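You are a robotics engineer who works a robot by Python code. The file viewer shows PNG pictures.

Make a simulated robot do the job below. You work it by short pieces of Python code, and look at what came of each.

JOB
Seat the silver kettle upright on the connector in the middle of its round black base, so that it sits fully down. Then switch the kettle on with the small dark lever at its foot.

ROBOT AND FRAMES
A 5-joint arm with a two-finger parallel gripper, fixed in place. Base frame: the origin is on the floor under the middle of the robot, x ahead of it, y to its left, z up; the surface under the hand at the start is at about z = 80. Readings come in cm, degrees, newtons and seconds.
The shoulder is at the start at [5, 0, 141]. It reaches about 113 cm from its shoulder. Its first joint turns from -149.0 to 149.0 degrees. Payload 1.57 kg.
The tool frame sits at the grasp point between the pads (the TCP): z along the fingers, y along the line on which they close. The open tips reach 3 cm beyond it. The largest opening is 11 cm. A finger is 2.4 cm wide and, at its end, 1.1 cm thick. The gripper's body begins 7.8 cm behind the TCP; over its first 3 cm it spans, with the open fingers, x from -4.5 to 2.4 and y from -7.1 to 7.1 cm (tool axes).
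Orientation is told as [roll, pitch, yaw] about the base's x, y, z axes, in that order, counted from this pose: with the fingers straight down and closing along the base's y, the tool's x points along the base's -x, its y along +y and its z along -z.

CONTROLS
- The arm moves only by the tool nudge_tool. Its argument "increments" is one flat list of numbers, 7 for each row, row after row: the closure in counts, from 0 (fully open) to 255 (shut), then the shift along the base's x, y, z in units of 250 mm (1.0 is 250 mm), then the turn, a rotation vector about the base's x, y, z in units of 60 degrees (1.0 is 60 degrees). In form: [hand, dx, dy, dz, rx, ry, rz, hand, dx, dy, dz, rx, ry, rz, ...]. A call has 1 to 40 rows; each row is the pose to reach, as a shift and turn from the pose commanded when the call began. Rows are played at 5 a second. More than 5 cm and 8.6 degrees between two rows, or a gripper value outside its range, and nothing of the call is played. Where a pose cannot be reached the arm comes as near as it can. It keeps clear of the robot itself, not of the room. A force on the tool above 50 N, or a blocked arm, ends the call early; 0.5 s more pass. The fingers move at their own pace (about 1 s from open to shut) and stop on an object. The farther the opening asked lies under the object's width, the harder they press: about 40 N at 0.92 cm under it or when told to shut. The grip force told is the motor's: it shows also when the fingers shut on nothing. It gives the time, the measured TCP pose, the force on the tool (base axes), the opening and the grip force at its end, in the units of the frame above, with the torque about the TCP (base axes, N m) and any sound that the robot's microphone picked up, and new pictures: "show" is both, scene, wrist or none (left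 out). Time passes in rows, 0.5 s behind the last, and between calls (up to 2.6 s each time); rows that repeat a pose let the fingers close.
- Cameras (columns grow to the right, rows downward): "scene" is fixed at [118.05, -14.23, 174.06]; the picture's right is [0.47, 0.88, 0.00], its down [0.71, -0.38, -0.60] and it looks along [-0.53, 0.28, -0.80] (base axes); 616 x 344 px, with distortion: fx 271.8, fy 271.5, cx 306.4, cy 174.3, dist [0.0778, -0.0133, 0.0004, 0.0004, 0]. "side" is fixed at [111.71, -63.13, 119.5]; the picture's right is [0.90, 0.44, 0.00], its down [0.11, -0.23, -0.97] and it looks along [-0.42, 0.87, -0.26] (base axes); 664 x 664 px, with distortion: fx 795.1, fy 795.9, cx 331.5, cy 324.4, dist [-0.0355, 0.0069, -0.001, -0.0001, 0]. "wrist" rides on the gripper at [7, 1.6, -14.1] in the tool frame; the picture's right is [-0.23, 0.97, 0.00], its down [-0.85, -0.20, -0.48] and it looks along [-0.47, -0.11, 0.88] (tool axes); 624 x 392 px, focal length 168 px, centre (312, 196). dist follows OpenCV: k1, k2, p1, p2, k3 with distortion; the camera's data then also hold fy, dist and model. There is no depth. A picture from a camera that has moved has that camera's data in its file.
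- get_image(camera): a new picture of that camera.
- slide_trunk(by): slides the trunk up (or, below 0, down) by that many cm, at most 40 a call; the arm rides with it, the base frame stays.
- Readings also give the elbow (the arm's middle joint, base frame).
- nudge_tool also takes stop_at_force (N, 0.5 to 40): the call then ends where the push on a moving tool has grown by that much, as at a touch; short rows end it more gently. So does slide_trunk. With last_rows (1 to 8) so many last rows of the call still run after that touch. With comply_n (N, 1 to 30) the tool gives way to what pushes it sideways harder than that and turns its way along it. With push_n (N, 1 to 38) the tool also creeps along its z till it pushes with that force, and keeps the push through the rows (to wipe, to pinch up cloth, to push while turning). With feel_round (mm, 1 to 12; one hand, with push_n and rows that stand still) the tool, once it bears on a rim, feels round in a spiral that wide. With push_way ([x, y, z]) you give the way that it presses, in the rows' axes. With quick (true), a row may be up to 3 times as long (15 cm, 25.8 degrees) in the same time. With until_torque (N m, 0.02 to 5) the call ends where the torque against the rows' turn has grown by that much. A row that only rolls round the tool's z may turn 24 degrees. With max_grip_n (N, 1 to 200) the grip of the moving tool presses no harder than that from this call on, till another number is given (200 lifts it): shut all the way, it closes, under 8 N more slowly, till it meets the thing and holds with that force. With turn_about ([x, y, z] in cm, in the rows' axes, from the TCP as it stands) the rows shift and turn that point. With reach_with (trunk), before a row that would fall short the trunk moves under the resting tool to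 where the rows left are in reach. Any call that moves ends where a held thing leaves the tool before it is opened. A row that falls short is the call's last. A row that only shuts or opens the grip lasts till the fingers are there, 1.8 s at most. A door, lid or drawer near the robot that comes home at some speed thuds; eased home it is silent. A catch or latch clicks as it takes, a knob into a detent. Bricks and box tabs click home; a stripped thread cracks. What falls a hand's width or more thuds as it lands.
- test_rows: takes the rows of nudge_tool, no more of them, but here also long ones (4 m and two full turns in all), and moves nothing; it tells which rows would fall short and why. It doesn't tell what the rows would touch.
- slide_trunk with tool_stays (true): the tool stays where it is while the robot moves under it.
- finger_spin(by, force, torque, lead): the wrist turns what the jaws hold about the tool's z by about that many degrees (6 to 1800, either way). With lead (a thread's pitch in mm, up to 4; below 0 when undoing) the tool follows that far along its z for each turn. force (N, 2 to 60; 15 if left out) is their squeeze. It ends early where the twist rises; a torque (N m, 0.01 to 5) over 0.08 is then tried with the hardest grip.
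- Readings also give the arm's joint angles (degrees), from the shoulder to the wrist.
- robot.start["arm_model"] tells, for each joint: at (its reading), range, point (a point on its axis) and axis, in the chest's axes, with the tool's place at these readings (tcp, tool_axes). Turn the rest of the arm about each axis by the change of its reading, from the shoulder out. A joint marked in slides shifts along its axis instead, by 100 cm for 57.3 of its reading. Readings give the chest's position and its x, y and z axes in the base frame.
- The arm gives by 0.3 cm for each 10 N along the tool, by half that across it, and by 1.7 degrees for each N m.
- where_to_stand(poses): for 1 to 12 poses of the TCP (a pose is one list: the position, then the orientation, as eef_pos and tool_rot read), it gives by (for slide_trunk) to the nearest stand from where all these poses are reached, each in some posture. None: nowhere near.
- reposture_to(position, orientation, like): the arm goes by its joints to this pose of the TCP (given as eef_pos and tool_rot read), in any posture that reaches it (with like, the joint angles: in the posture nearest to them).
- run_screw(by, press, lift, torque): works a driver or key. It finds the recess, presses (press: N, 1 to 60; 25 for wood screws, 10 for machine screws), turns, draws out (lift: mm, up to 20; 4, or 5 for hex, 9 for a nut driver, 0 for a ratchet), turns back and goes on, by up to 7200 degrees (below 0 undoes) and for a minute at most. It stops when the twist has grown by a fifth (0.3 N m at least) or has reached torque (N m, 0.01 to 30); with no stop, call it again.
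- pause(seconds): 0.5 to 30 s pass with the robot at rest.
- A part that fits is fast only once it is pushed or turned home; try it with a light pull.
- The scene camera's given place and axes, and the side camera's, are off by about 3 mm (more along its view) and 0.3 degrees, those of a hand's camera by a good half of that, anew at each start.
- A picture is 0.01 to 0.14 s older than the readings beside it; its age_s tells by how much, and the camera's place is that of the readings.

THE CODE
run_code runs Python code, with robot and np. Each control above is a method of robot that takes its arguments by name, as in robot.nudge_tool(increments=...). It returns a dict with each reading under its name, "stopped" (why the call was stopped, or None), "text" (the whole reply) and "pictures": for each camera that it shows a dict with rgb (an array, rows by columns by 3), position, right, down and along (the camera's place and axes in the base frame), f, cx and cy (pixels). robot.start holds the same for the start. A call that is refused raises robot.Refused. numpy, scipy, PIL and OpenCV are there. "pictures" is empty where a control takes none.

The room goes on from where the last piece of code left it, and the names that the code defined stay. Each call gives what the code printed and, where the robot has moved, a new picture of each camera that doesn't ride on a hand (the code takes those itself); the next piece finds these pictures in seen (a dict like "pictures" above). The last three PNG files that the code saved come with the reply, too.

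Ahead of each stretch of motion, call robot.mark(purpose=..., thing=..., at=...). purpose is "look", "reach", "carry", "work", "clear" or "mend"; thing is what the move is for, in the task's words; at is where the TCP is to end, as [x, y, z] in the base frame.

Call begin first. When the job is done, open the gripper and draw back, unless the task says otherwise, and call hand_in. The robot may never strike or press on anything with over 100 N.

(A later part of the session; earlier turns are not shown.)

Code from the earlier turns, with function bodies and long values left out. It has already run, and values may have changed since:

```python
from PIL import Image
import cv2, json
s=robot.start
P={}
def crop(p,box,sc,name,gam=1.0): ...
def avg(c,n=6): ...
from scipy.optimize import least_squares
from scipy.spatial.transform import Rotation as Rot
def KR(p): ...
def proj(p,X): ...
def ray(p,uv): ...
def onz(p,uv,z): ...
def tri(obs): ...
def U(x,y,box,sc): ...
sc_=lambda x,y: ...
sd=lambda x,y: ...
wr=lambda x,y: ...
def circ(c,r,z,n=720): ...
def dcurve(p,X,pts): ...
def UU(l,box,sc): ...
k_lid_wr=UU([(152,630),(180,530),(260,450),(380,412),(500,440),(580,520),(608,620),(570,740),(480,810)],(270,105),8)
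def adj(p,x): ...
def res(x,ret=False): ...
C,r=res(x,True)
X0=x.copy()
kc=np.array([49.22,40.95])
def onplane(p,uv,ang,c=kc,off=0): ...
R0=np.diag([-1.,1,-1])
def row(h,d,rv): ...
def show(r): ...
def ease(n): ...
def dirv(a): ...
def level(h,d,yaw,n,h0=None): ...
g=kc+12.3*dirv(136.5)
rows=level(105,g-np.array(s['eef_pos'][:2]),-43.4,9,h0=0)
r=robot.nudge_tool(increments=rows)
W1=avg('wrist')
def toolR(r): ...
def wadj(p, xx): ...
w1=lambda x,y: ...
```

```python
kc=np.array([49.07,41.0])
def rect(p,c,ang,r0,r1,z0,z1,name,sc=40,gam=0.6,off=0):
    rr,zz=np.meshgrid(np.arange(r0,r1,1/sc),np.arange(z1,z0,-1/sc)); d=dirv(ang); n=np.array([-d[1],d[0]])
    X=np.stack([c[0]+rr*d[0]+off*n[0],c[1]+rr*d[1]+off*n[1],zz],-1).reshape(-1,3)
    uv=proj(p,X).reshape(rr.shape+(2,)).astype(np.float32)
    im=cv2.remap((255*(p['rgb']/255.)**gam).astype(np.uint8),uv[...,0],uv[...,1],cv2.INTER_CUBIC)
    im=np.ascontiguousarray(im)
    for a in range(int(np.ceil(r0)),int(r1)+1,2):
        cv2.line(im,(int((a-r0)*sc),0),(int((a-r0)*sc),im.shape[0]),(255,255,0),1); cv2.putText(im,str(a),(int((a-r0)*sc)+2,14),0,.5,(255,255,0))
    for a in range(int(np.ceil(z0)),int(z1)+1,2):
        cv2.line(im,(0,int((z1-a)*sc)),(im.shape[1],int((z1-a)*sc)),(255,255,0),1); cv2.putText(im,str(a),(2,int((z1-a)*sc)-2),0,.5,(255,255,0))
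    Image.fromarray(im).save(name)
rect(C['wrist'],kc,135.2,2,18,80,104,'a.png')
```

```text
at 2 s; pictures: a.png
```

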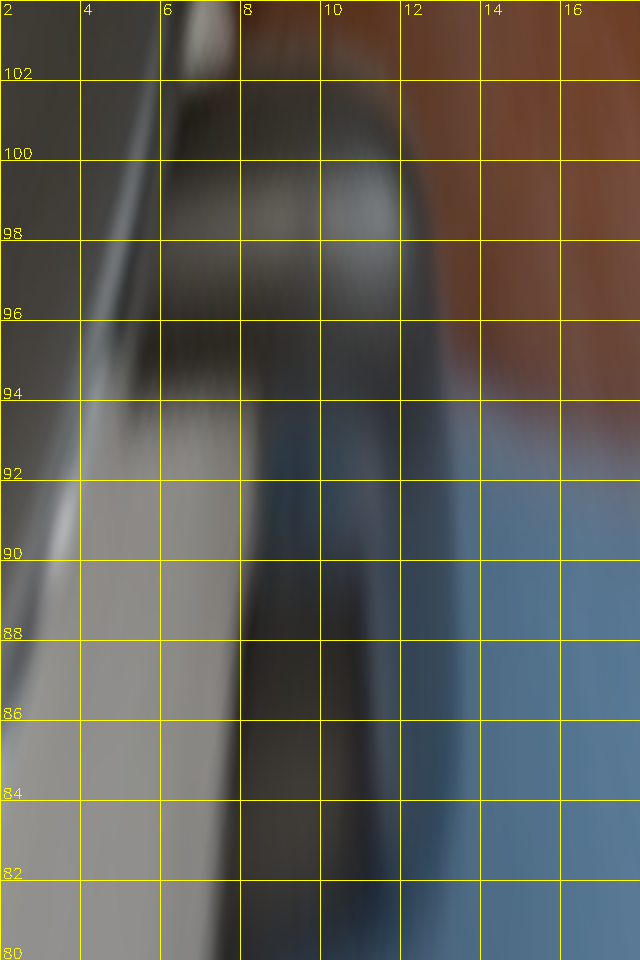

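```python
robot.mark(purpose='reach',thing='silver kettle',at=[40.2,49.4,93.0])
r=robot.slide_trunk(by=-13.5); show(r)
W2=avg('wrist'); r2=r
crop(W2,(220,110,420,260),6,'a.png',0.6)
```

```text
{'t': 4.2, 'eef_pos': [40.29, 49.41, 103.61], 'tool_rot': [-0.2, 0.0, -43.2], 'force': [0.3, -1.0, -0.9], 'moment': [0.02, 0.04, -0.03], 'opening': 6.62, 'grip_force': 0.0, 'joint angles': [-54.4, 0.0, 0.0, 5.0, 0.0, -90.1, 97.6], 'stopped': None}
at 4 s; pictures: scene, side, a.png
```

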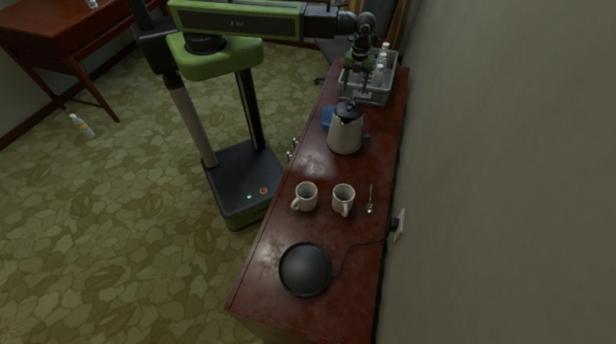

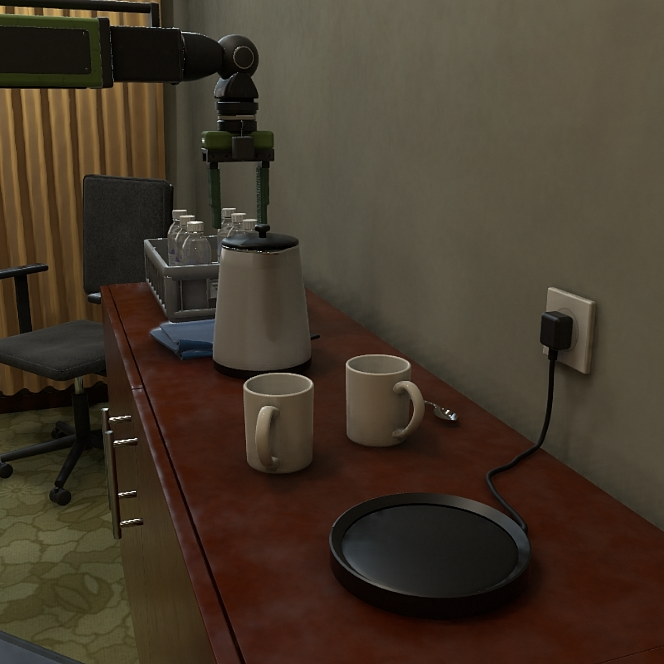

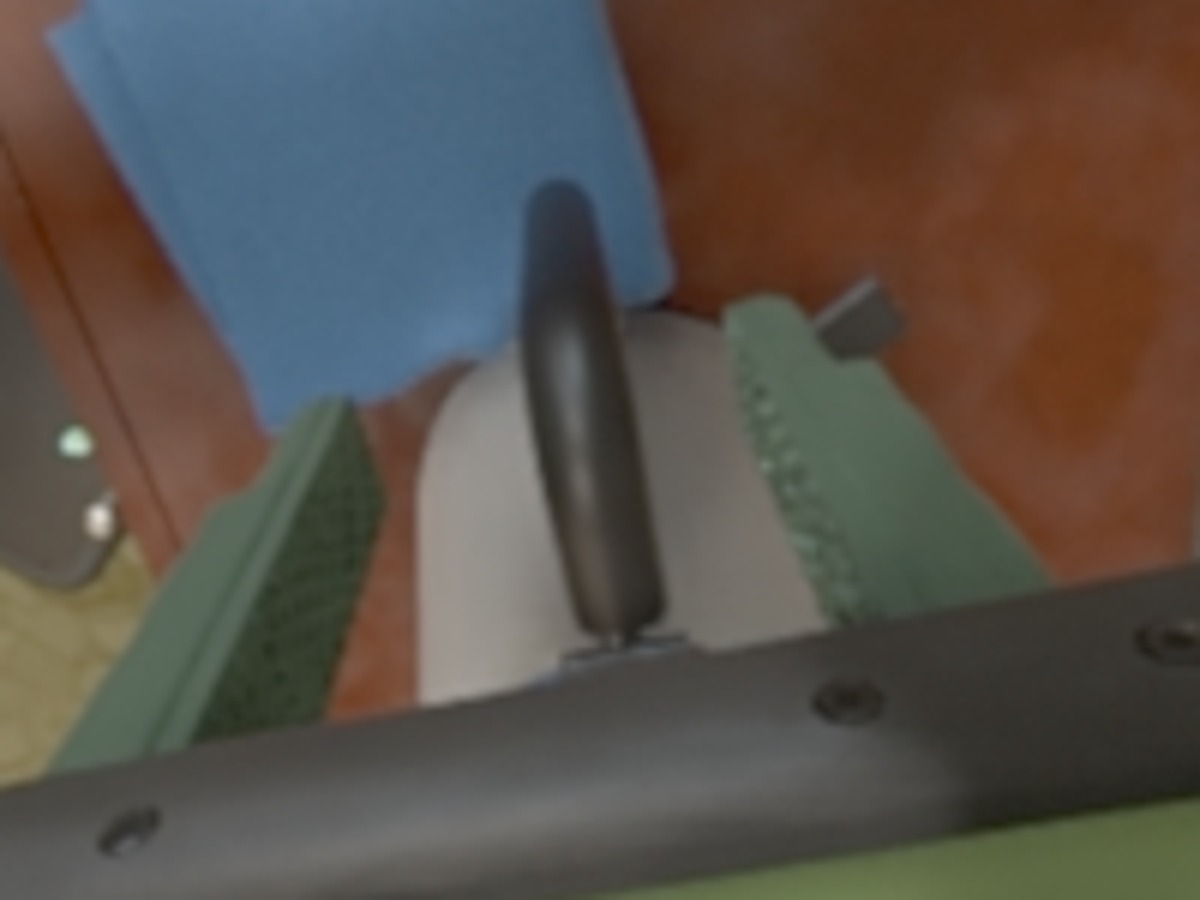

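```python
w2=lambda x,y:U(x,y,(220,110),6)
W2a=wadj(W2,X0[12:18]); W1a=wadj(W1,X0[12:18])
for A,B in((W1,W2),(W1a,W2a)):
    for a,b in [((440,3),(558,178)),((488,328),(622,632)),((712,92),(873,277)),((745,130),(908,325))]:
        X,e=tri([(A,w1(*a)),(B,w2(*b))]); d=X[:2]-kc; print(X,e,np.hypot(*d),np.degrees(np.arctan2(d[1],d[0])))
def overlay(p,box,sc,curves,name,gam=.6,spheres=()):
    a=(255*(p['rgb']/255.)**gam).astype(np.uint8)
    im=Image.fromarray(a).crop(box); im=np.array(im.resize((int(im.width*sc),int(im.height*sc)),Image.BICUBIC))
    for c in curves:
        uv=(proj(p,c)+.5-box[:2])*sc
        cv2.polylines(im,[np.round(uv).astype(np.int32)],False,(255,255,0),1)
    for X,rad in spheres:
        uv=(proj(p,X)[0]+.5-box[:2])*sc; dd=(X-p['position'])@p['along']
        cv2.circle(im,tuple(int(v) for v in uv),int(rad/dd*p['f']*sc),(0,255,255),1)
    Image.fromarray(im).save(name)
prof=[(6.3,98),(9,98.2),(11,97.3),(11.9,95),(12.2,92),(12.3,88.5),(11.5,85.8),(8.3,85)]
H=np.array([np.r_[kc+a*dirv(135.2),z] for a,z in prof])
overlay(W2a,(220,110,420,260),5,[H],'a.png',spheres=[(h,.9) for h in H])
overlay(C['wrist'],(300,105,380,185),10,[H],'b.png',spheres=[(h,.9) for h in H])
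overlay(C['scene'],(325,85,375,135),14,[H,circ(kc,5.8,100.1)],'c.png',spheres=[(h,.9) for h in H[:4]])
```

```text
[39.5  50.53 85.34] [array([ 0., -0.]), array([-0., -0.])] 13.505657924012178 135.10422185201244
[44.45 45.61 99.95] [array([ 0., -0.]), array([-0.,  0.])] 6.5225283914440215 135.0851945706623
[50.08 53.59 84.52] [array([ 0., -0.]), array([-0.,  0.])] 12.627327068292331 85.4166363958755
[51.78 53.15 85.41] [array([-0.2,  0.2]), array([ 0.3, -0.3])] 12.451438732970535 77.42692611665144
[39.77 50.22 83.76] [array([-0., -0.]), array([-0., -0.])] 13.097541804122358 135.2602238574252
[44.61 45.43 99.66] [array([-0., -0.]), array([0., 0.])] 6.285756754830732 135.22297257604734
[50.4  53.43 83.96] [array([ 0.1, -0.1]), array([-0.1,  0.1])] 12.500940964198614 83.88855101865897
[52.1  52.99 84.92] [array([-0.1,  0.1]), array([ 0.2, -0.2])] 12.37155980453803 75.82328484323158
at 4 s; pictures: a.png, b.png, c.png
```

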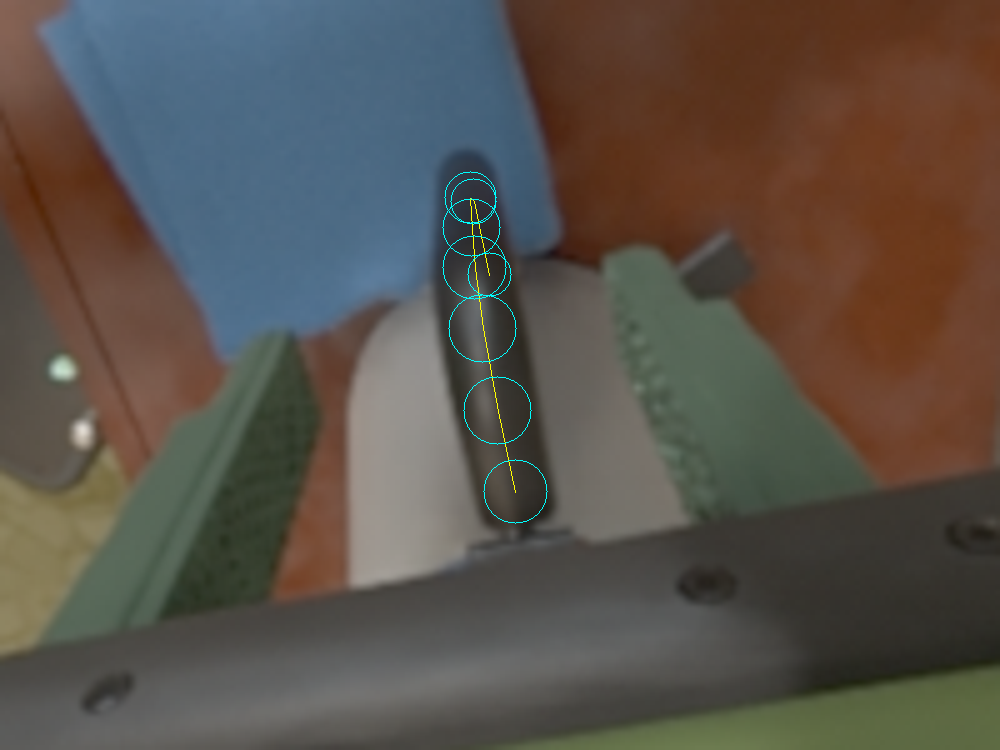

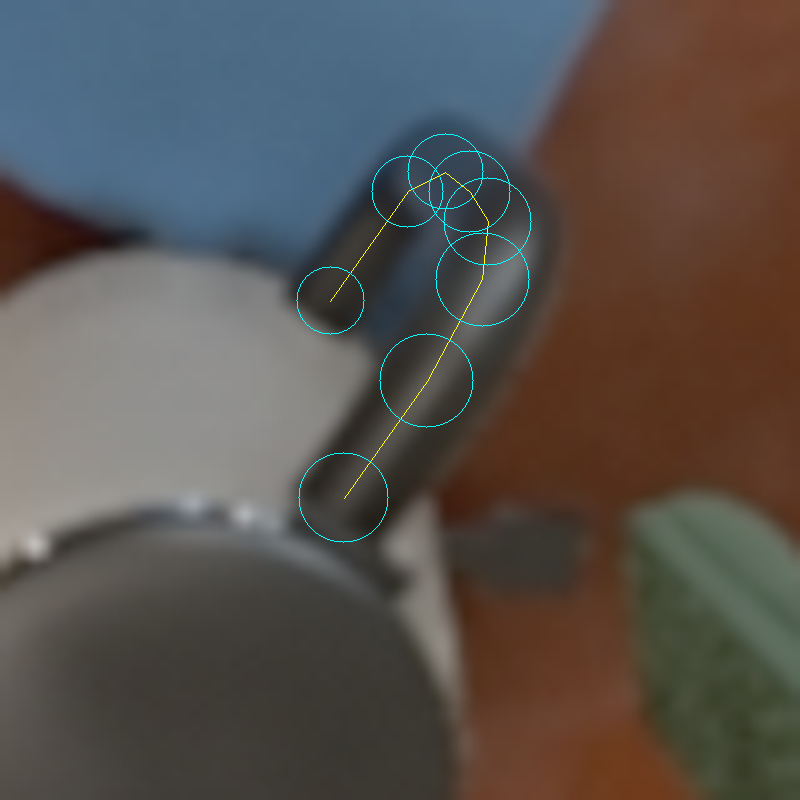

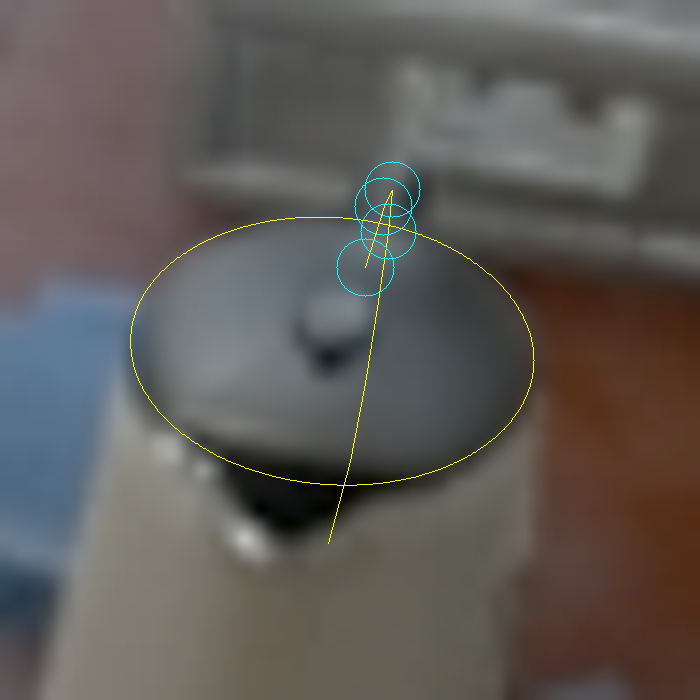

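```python
robot.mark(purpose='reach',thing='silver kettle',at=[40.3,49.4,93.2])
r=robot.slide_trunk(by=-10.4); show(r)
if r['stopped'] is None and np.linalg.norm(r['force'])<4:
    r=robot.nudge_tool(increments=[255,0,0,0,0,0,0]); show(r)
rg=r
W3=avg('wrist'); S3=avg('side')
crop(W3,(170,0,470,260),4,'a.png',0.6)
crop(S3,(140,160,380,420),4,'b.png',0.7)
```

```text
{'t': 6.0, 'eef_pos': [40.45, 49.33, 93.2], 'tool_rot': [-0.2, -0.1, -43.2], 'force': [0.6, 0.2, 0.0], 'moment': [-0.02, 0.0, 0.01], 'opening': 6.62, 'grip_force': 0.1, 'joint angles': [-54.4, 0.0, 0.0, 5.0, 0.0, -90.1, 97.6], 'stopped': None}
{'t': 6.8, 'eef_pos': [40.43, 49.38, 93.19], 'tool_rot': [-0.1, 0.0, -43.3], 'force': [-0.1, 1.1, 0.2], 'moment': [0.07, -0.05, -0.02], 'opening': 2.39, 'grip_force': 39.8, 'joint angles': [-54.4, 0.0, 0.0, 5.0, 0.0, -90.0, 97.7], 'stopped': None}
   mean force: [0.3, 0.45, -0.25]
   joints allow a turn about the tool's z of: [70.0, -270.0]
at 7 s; pictures: scene, side, a.png, b.png
```

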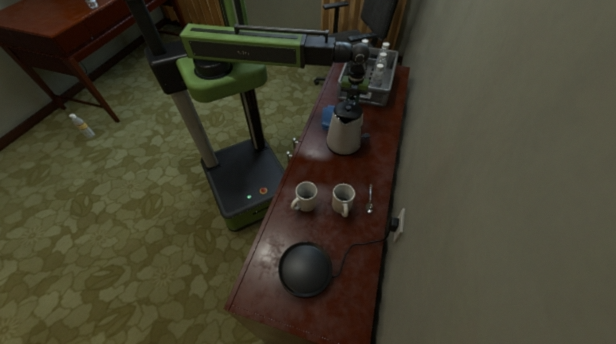

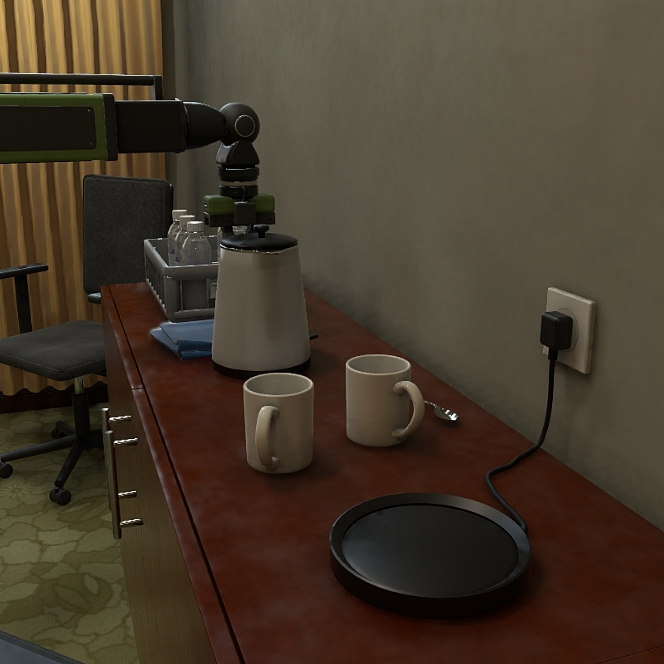

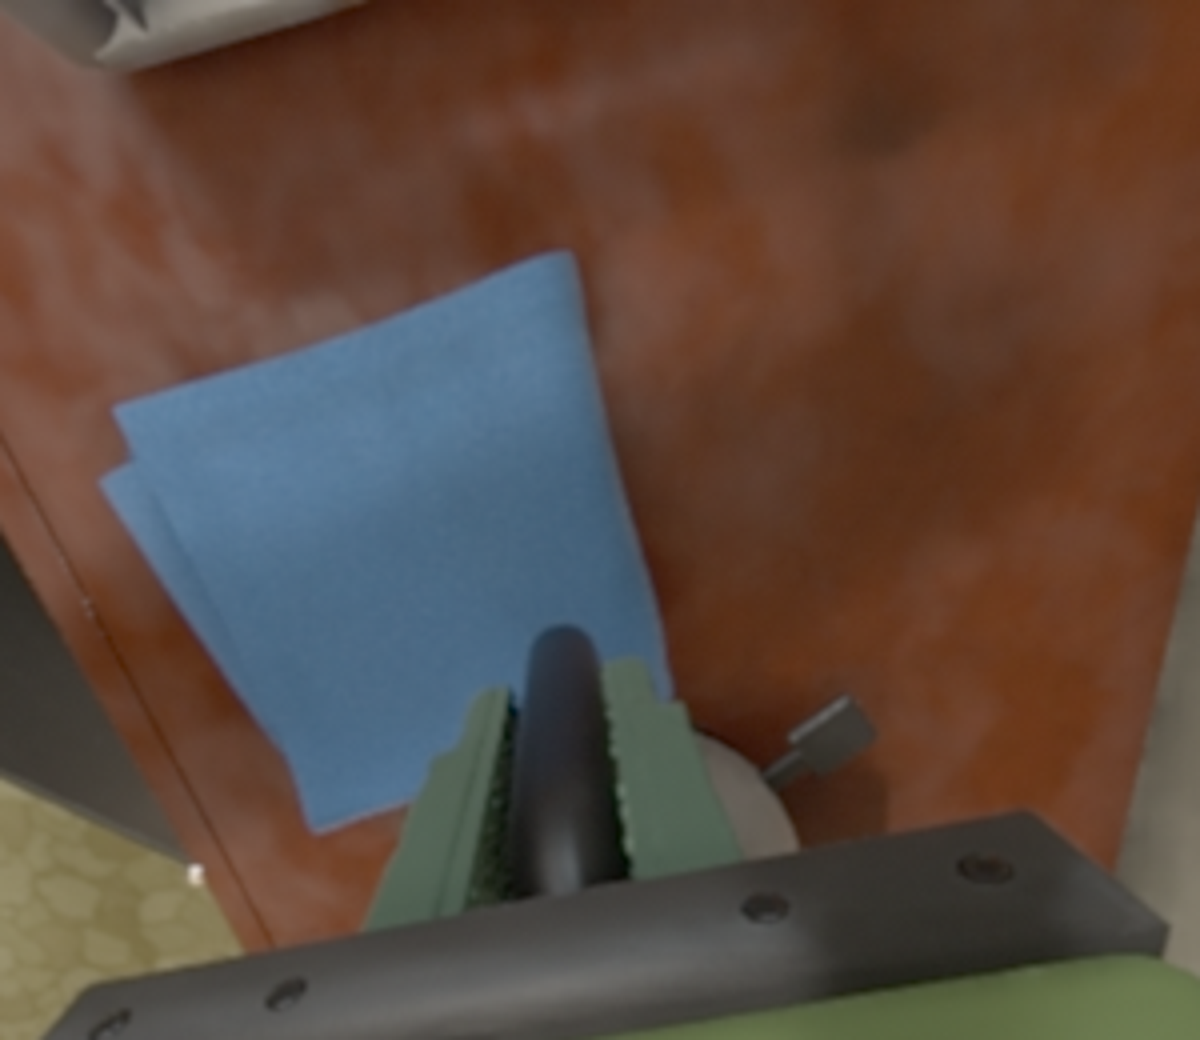

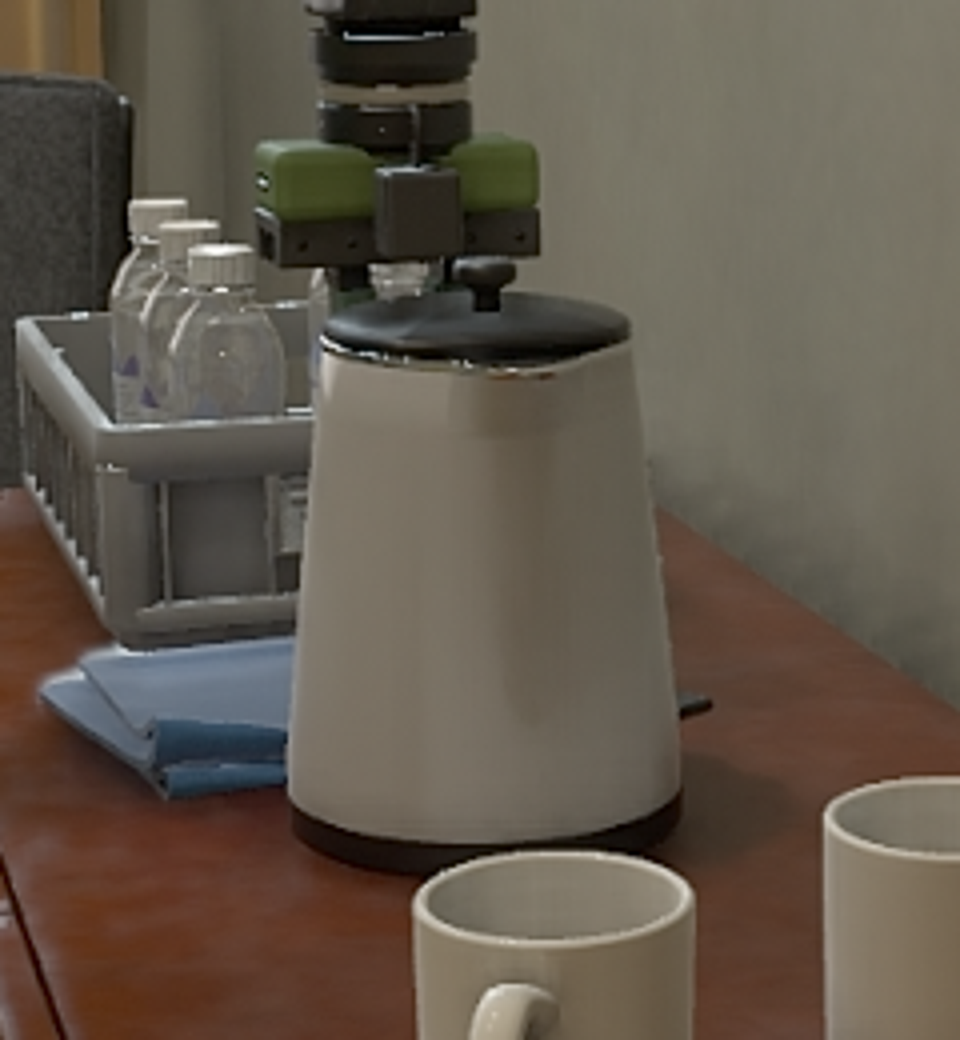

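```python
robot.mark(purpose='carry',thing='silver kettle',at=[40.4,49.4,107.2])
r=robot.slide_trunk(by=3); show(r)
W4=avg('wrist'); S4=avg('side')
crop(W4,(170,0,470,260),4,'a.png',0.6)
crop(S4,(140,160,380,420),4,'b.png',0.7)
```

```text
{'t': 7.8, 'eef_pos': [40.35, 49.43, 96.57], 'tool_rot': [0.0, 1.0, -43.2], 'force': [0.1, -0.9, -10.4], 'moment': [0.28, 0.24, 0.01], 'opening': 2.35, 'grip_force': 40.0, 'joint angles': [-54.0, 0.0, 0.0, 5.0, 1.0, -89.9, 97.2], 'stopped': None}
at 8 s; pictures: scene, side, a.png, b.png
```

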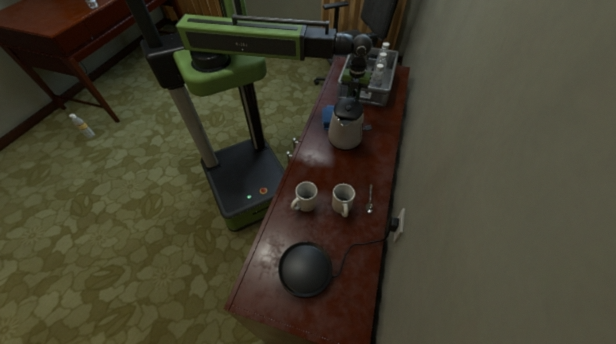

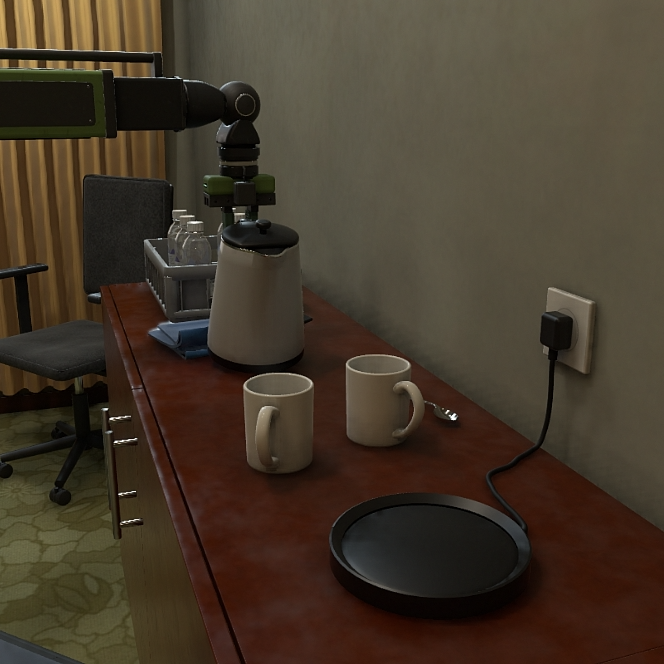

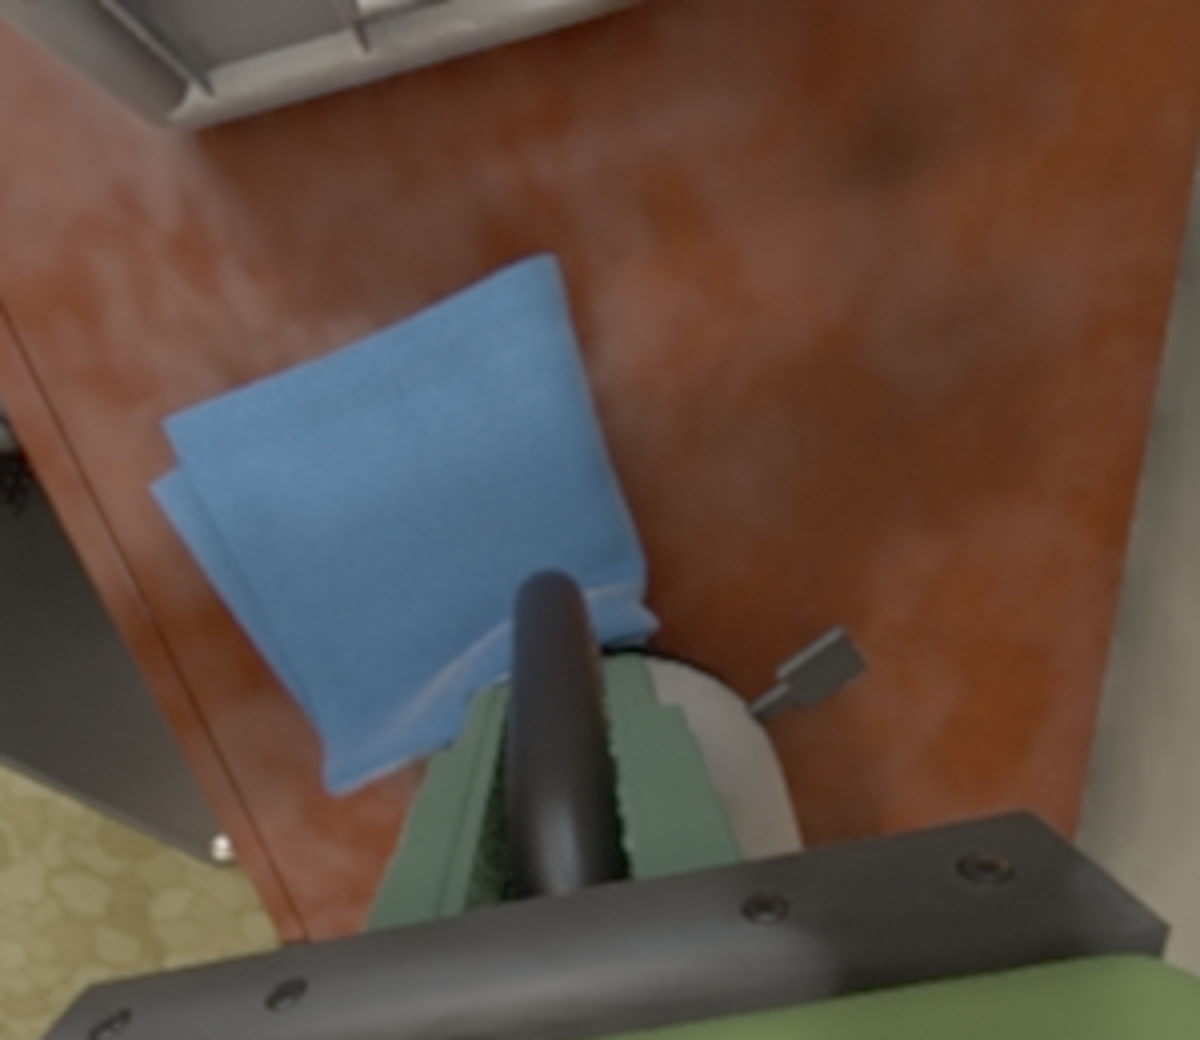

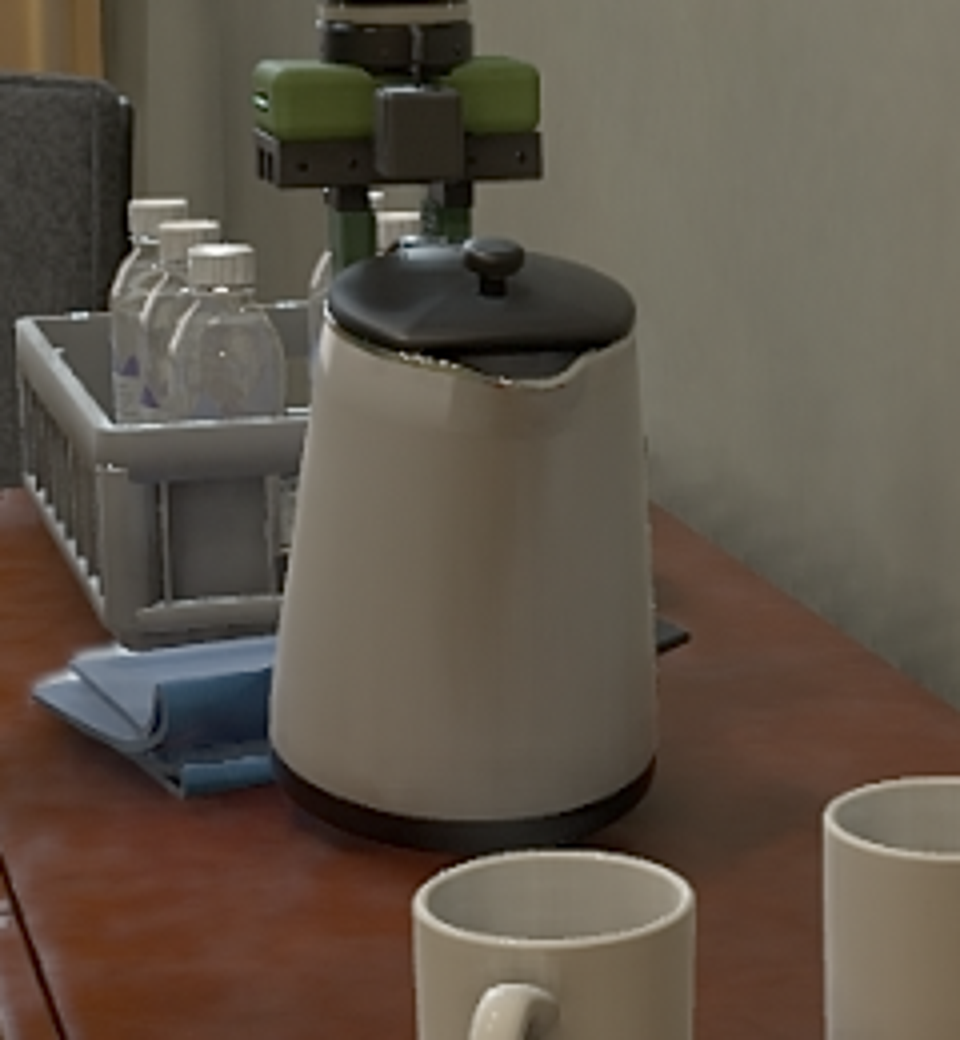

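```python
q=robot.get_image(camera='side'); print(q['text'])
r=robot.pause(seconds=0.5); show(r); print(r['text'])
S5=avg('side'); W5=avg('wrist')
print(np.abs(S5['rgb']-S4['rgb'])[210:380,200:320].mean(),np.abs(S5['rgb']-S4['rgb'])[210:380,400:520].mean())
crop(S5,(190,200,330,390),6,'b.png',0.6)
```

```text
taken
{'t': 8.4, 'eef_pos': [40.33, 49.45, 96.52], 'tool_rot': [-0.1, 0.4, -43.3], 'force': [0.9, -1.1, -9.2], 'moment': [0.29, 0.25, 0.03], 'opening': 2.37, 'grip_force': 40.1, 'joint angles': [-54.2, 0.0, 0.0, 5.0, 0.5, -90.0, 97.4], 'stopped': None}
   mean force: [0.94, -0.2, -9.4]
t: 8.4
eef_pos: [40.33, 49.45, 96.52]
tool_rot: [-0.1, 0.4, -43.3]
force: [0.9, -1.1, -9.2]
mean force: [0.94, -0.2, -9.4]
moment: [0.29, 0.25, 0.03]
opening: 2.37
grip_force: 40.1
joint angles: [-54.2, 0.0, 0.0, 5.0, 0.5, -90.0, 97.4]
elbow: [34.65, 41.03, 120.48]
trunk travel left (down, up): [-69.6, 27.4]
chest position: [0.05, 0.1, 120.24]
chest axes: [[1.0, 0.0, -0.0003], [0.0, 1.0, -0.0004], [0.0003, 0.0004, 1.0]]
0.7628022875816993 0.36863289760348583
at 8 s; pictures: scene, side, b.png
```

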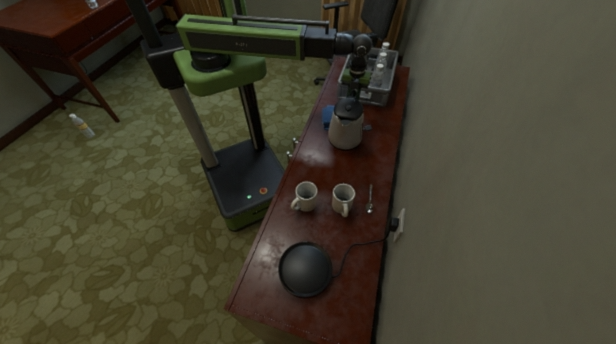

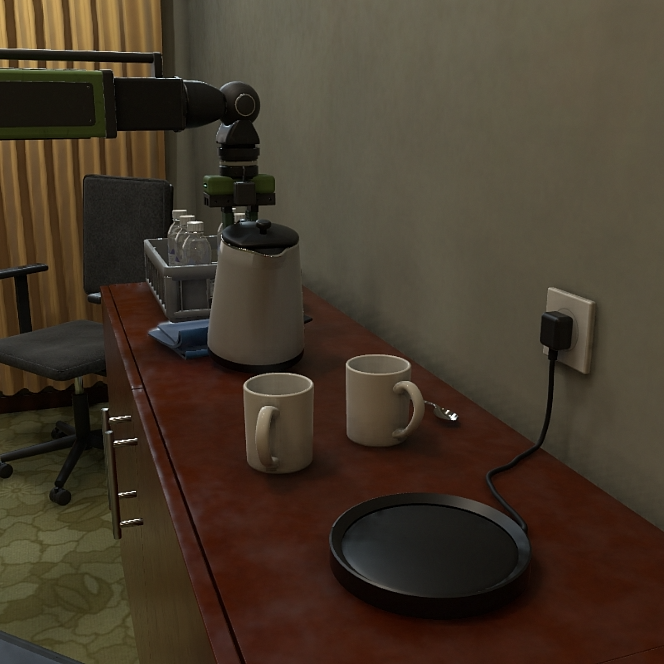

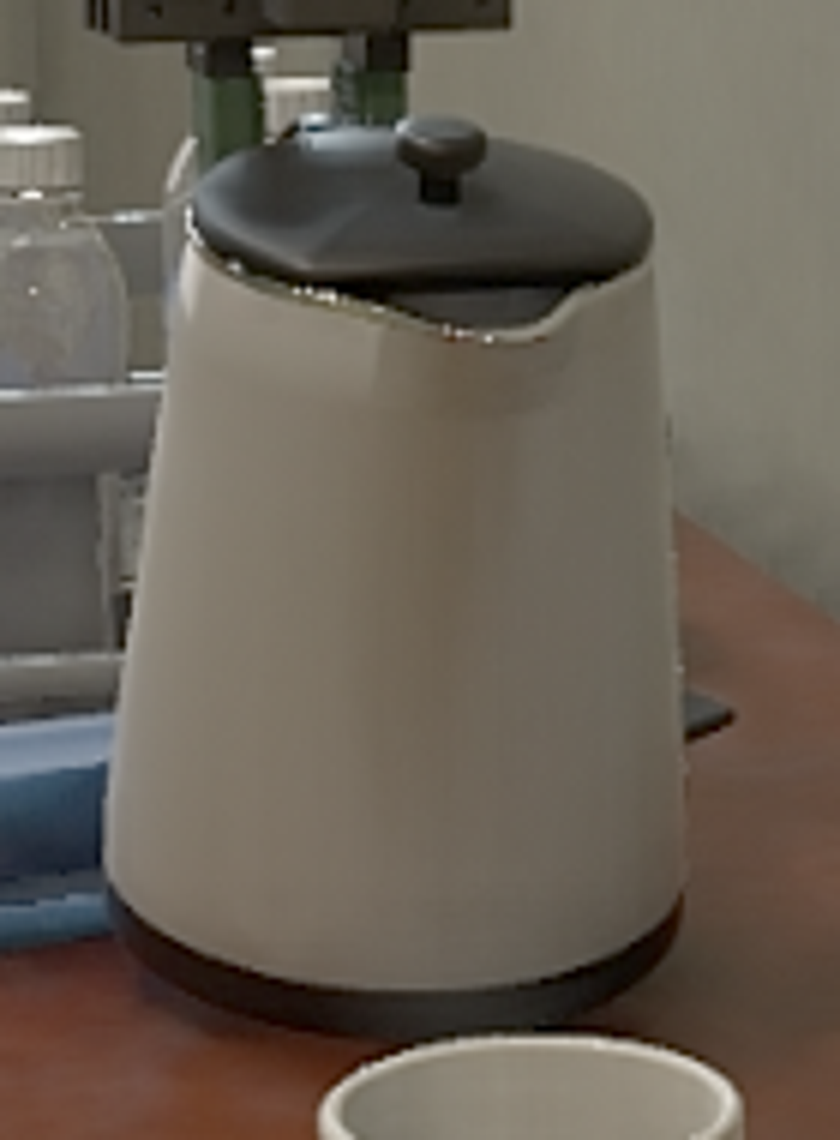

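```python
kc_s=np.array([49.22,40.95])
v=kc_s-C['side']['position'][:2]; angv=np.degrees(np.arctan2(v[1],v[0]))-90
rect(C['side'],kc_s,angv,-10,14,79,105,'a.png',sc=40)
w3=lambda x,y:U(x,y,(170,0),4)
W3a=wadj(W3,X0[12:18])
for A in (W3,W3a):
  for z in (83,83.5,84):
    print(z,[ (toolR(rg).T@(onz(A,w3(*q),z)-rg['eef_pos']))[:2] for q in [(848,695),(876,735),(788,738),(818,775),(770,780)]])
for q in [(563,655),(688,635),(622,640)]:
    for z in (100,100.7):
        X=onz(W2a,w2(*q),z); d=X[:2]-kc; print(q,z,d@dirv(135.2),d@dirv(45.2))
```

```text
83 [array([-4.45,  9.98]), array([-6.41, 11.  ]), array([-5.75,  7.6 ]), array([-7.7 ,  8.66]), array([-7.49,  6.73])]
83.5 [array([-4.21,  9.8 ]), array([-6.14, 10.81]), array([-5.49,  7.47]), array([-7.4 ,  8.52]), array([-7.19,  6.63])]
84 [array([-3.98,  9.63]), array([-5.86, 10.61]), array([-5.23,  7.35]), array([-7.1 ,  8.38]), array([-6.89,  6.52])]
83 [array([-4.53,  9.95]), array([-6.49, 10.97]), array([-5.83,  7.58]), array([-7.78,  8.65]), array([-7.57,  6.72])]
83.5 [array([-4.29,  9.78]), array([-6.21, 10.78]), array([-5.56,  7.46]), array([-7.48,  8.5 ]), array([-7.27,  6.61])]
84 [array([-4.05,  9.61]), array([-5.93, 10.59]), array([-5.3 ,  7.33]), array([-7.17,  8.36]), array([-6.97,  6.51])]
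(563, 655) 100 6.187355220506876 -1.3440723603225817
(563, 655) 100.7 6.699226396602233 -1.245235172347247
(688, 635) 100 6.16852640504393 1.3892272422479703
(688, 635) 100.7 6.681142672300424 1.3799026938336556
(622, 640) 100 6.323438655733067 -0.020824087636254034
(622, 640) 100.7 6.8299247578196685 0.02564971115416965
at 8 s; pictures: a.png
```

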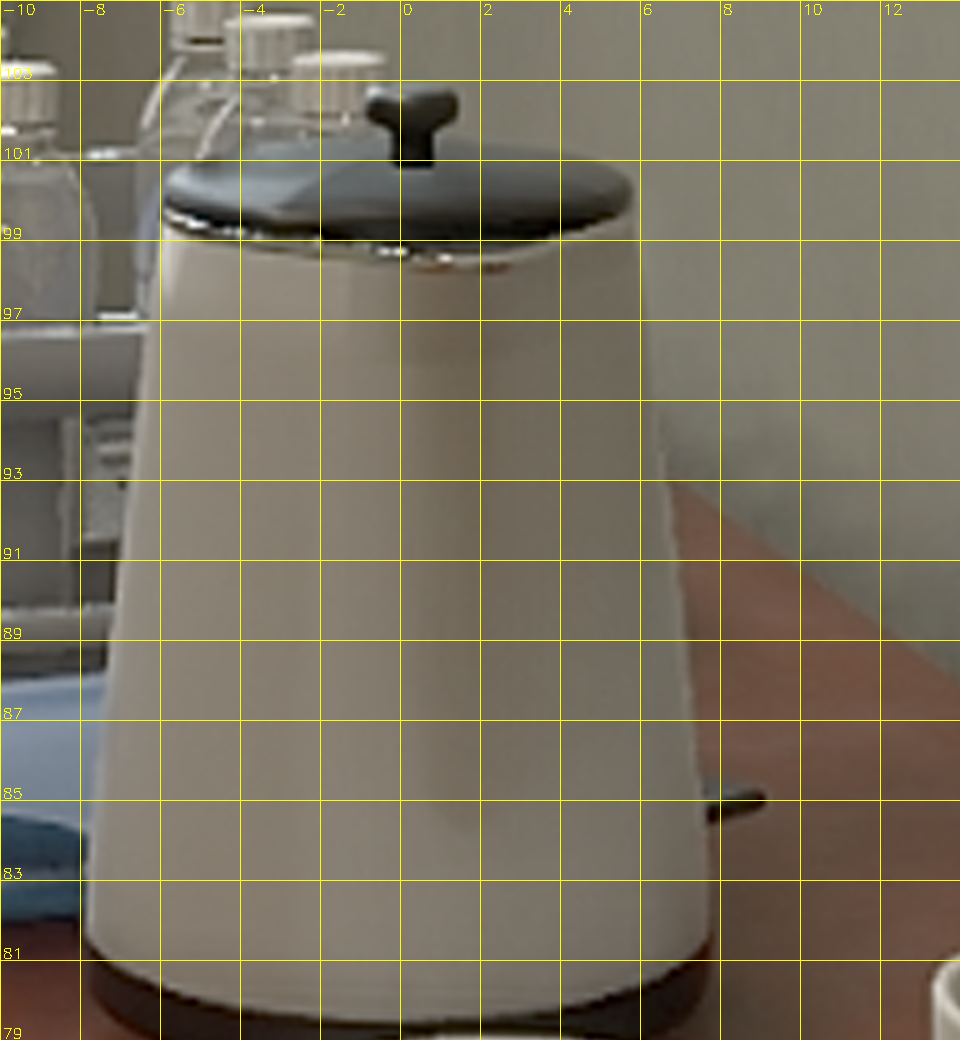

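```python
robot.mark(purpose='mend',thing='silver kettle',at=[40.4,49.4,93.4])
r=robot.slide_trunk(by=-2.9); show(r)
r=robot.nudge_tool(increments=[172,0,0,0,0,0,0]); show(r)
W6=avg('wrist'); S6=avg('side'); r6=r
crop(W6,(170,0,470,260),4,'a.png',0.6)
crop(S6,(140,160,380,420),4,'b.png',0.7)
```

```text
{'t': 9.3, 'eef_pos': [40.1, 49.57, 93.68], 'tool_rot': [-0.2, -0.9, -43.2], 'force': [-3.6, 3.4, -0.2], 'moment': [-0.27, -0.35, 0.02], 'opening': 2.38, 'grip_force': 39.8, 'joint angles': [-54.9, 0.0, 0.0, 5.1, -0.8, -90.2, 98.1], 'stopped': None}
{'t': 10.9, 'eef_pos': [40.24, 49.4, 93.89], 'tool_rot': [0.1, 0.0, -43.3], 'force': [0.6, 0.6, 0.9], 'moment': [-0.05, 0.03, -0.01], 'opening': 3.6, 'grip_force': 0.1, 'joint angles': [-54.6, 0.0, 0.0, 5.0, 0.0, -90.0, 97.7], 'stopped': None}
   mean force: [0.34, -0.35, -4.43]
   joints allow a turn about the tool's z of: [70.0, -270.0]
at 11 s; pictures: scene, side, a.png, b.png
```

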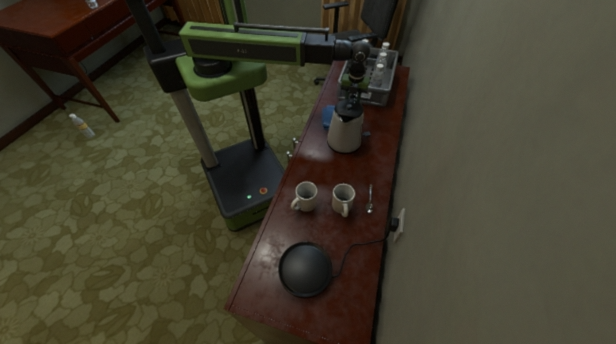

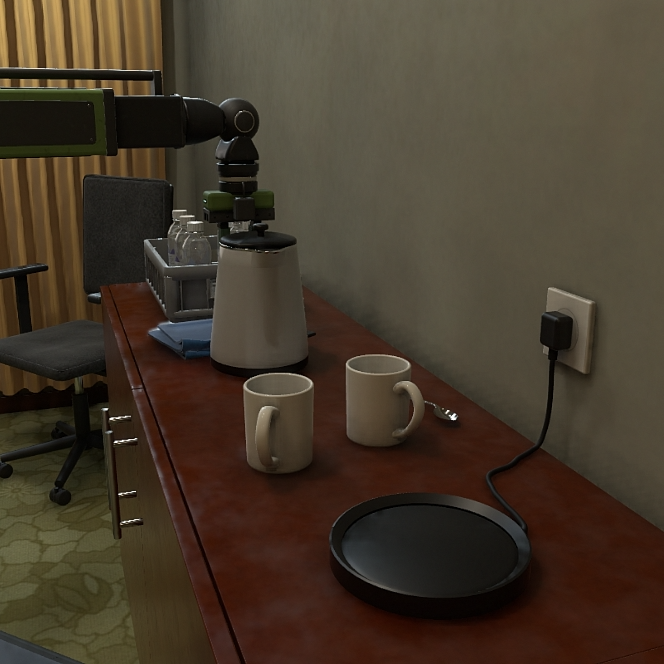

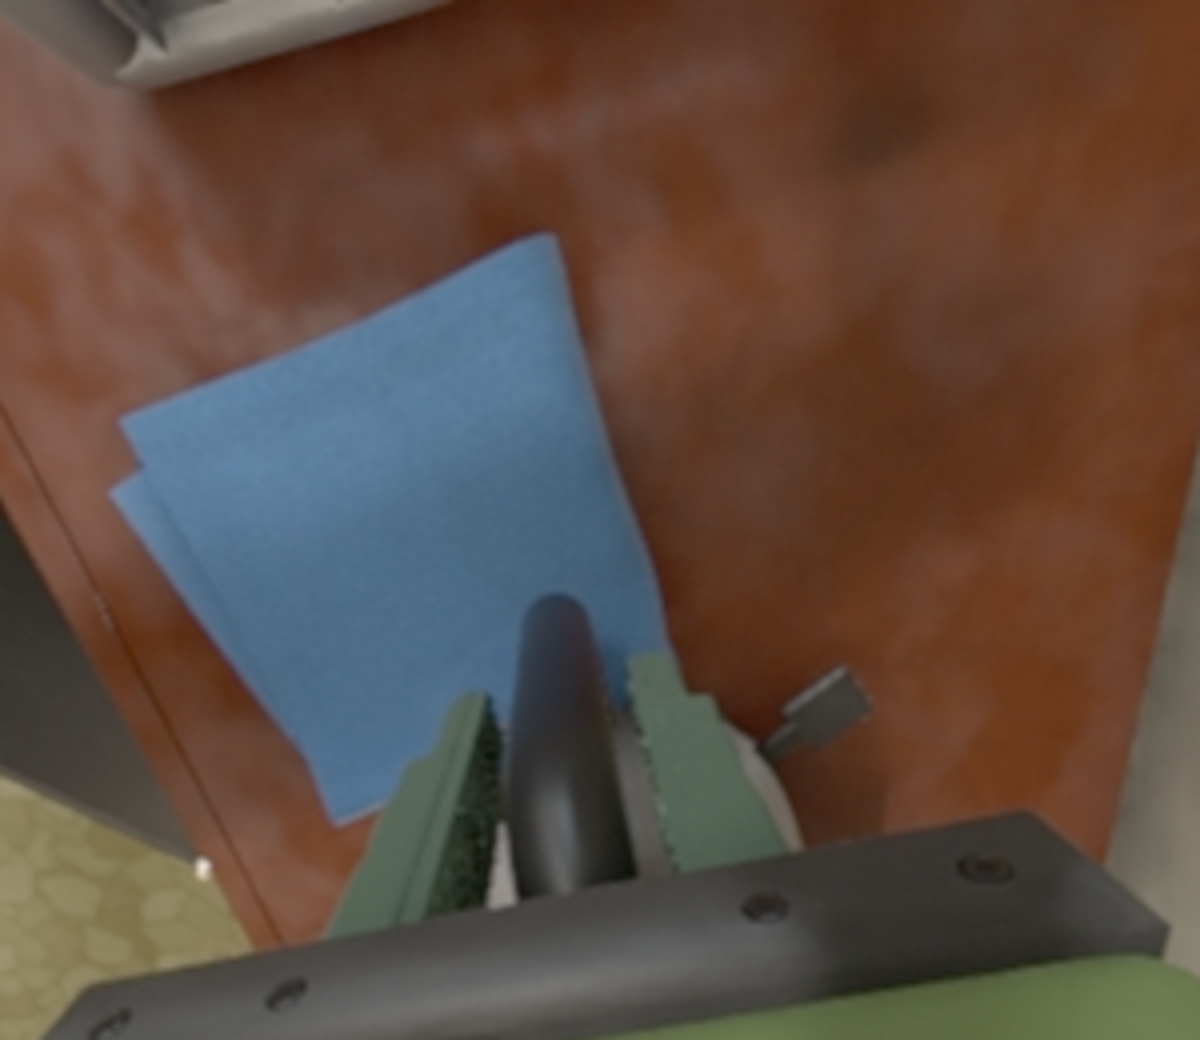

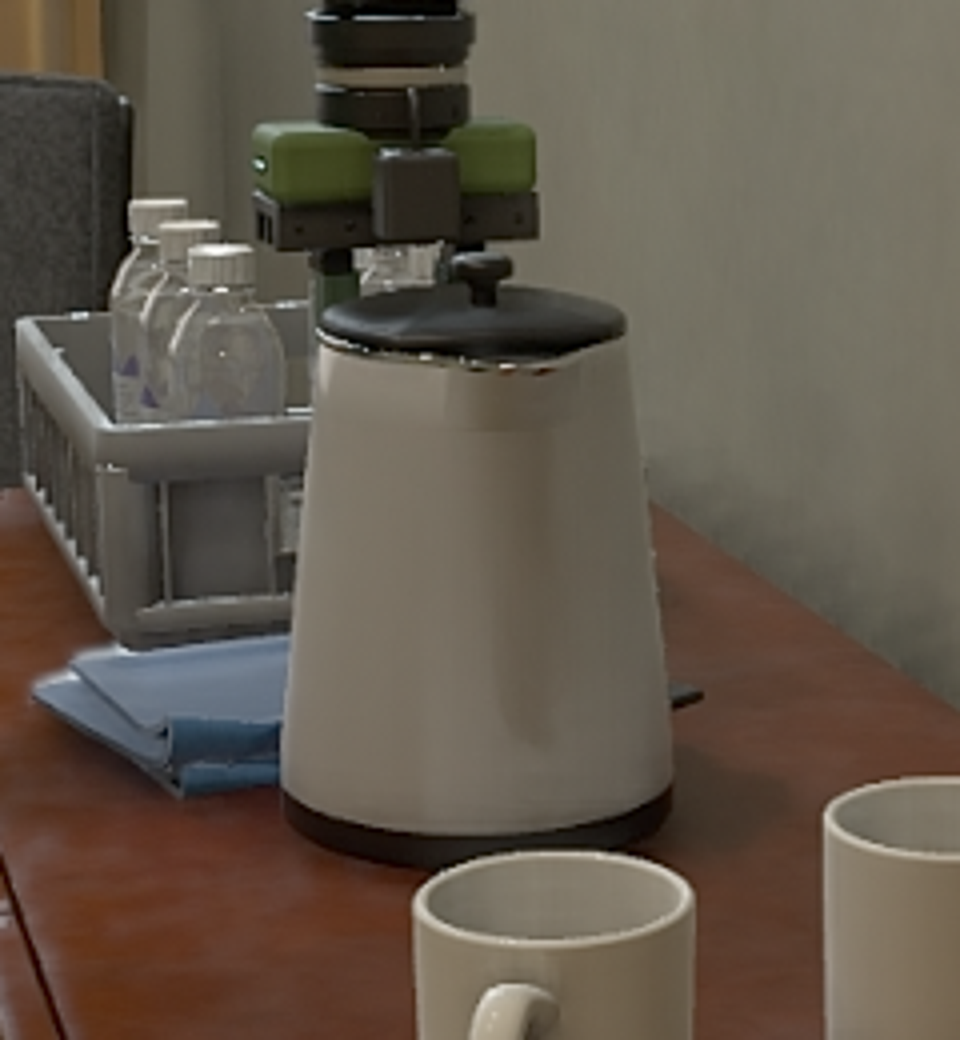

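```python
W6a=wadj(W6,X0[12:18])
for z in (83,83.3):
    a=np.array([onz(W3a,w3(*q),83) for q in [(848,695),(876,735),(788,738),(818,775),(563,625)]])
    b=np.array([onz(W6a,w3(*q),z) for q in [(845,665),(873,707),(783,710),(814,749),(556,593)]])
    print(z,((b-a)@toolR(r6))[:,:2].T)
c=np.array([onz(W2a,w2(*q),83) for q in [(873,277),(908,325)]]); print(((a[:2]-c)@toolR(r6))[:,:2].T)
print('orig centre in tool',toolR(r6).T@(np.r_[kc,80.8]-r6['eef_pos']))
def shift(A,B,box):
    g=lambda p:p['rgb'].mean(2).astype(np.float32)
    x0_,y0_,x1_,y1_=box; T=g(A)[y0_:y1_,x0_:x1_]; M=np.array([[1,0,x0_],[0,1,y0_]],np.float32)
    _,M=cv2.findTransformECC(T,g(B),M,cv2.MOTION_TRANSLATION,(3,100,1e-6),None,3); return M[:,2]-(x0_,y0_)
for B in (S3,S6):
    print('top',shift(P['side'],B,(275,228,305,258)),'foot',shift(P['side'],B,(290,345,320,372)))
print(proj(C['side'],[[49,41,82],[48.27,41.68,82],[49.68,41.73,82],[49,41,100],[48.27,41.68,100]]))
```

```text
83 [[ 0.96  0.89  0.92  0.83  1.06]
 [ 0.13  0.14  0.02  0.07 -0.14]]
83.3 [[ 1.09  1.05  1.06  1.    1.13]
 [ 0.03  0.03 -0.05 -0.02 -0.12]]
[[ 0.26  0.32]
 [-0.11 -0.17]]
orig centre in tool [-12.19  -0.08  13.09]
top [-0.81 -0.12] foot [-0.92  0.17]
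top [-1.83 -1.22] foot [-3.03 -1.99]
[[261.23 354.94]
 [259.49 353.2 ]
 [267.25 354.3 ]
 [259.2  242.61]
 [257.41 241.63]]
at 11 s; pictures: none, as the robot has not moved
```

```python
d=3.3*dirv(-43.3)
robot.mark(purpose='mend',thing='silver kettle',at=[float(40.24+d[0]),float(49.4+d[1]),93.9])
r=robot.nudge_tool(increments=level(172,d,0,8),stop_at_force=3); show(r)
r=robot.nudge_tool(increments=[255,0,0,0,0,0,0]); show(r)
W7=avg('wrist'); S7=avg('side'); C7=avg('scene'); r7=r
print('top',shift(S6,S7,(275,238,305,258)),'foot',shift(S6,S7,(290,345,320,372)))
crop(W7,(170,0,470,260),4,'a.png',0.6)
crop(S7,(140,160,380,420),4,'b.png',0.7)
```

```text
{'t': 11.6, 'eef_pos': [40.29, 49.35, 93.89], 'tool_rot': [0.1, 0.0, -43.3], 'force': [-0.3, -0.3, 0.1], 'moment': [0.02, -0.01, 0.01], 'opening': 3.6, 'grip_force': 0.0, 'joint angles': [-54.5, 0.0, 0.0, 5.0, 0.0, -90.0, 97.7], 'stopped': None}
   out of reach, approached as far as the arm can: row 1 (row 1: the arm can't take that pose from this posture; short by 0.6 cm and 0.0 degrees)
   joints allow a turn about the tool's z of: [70.0, -270.0]
{'t': 12.2, 'eef_pos': [40.27, 49.48, 94.01], 'tool_rot': [0.1, 0.0, -43.3], 'force': [0.5, 0.2, 0.6], 'moment': [0.03, -0.01, 0.0], 'opening': 2.39, 'grip_force': 39.8, 'joint angles': [-54.5, 0.0, 0.0, 5.0, 0.0, -90.0, 97.7], 'stopped': None}
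   mean force: [0.45, 0.7, -0.3]
   joints allow a turn about the tool's z of: [70.0, -270.0]
top [-0.34  0.03] foot [-0.1   0.01]
at 12 s; pictures: scene, side, a.png, b.png
```

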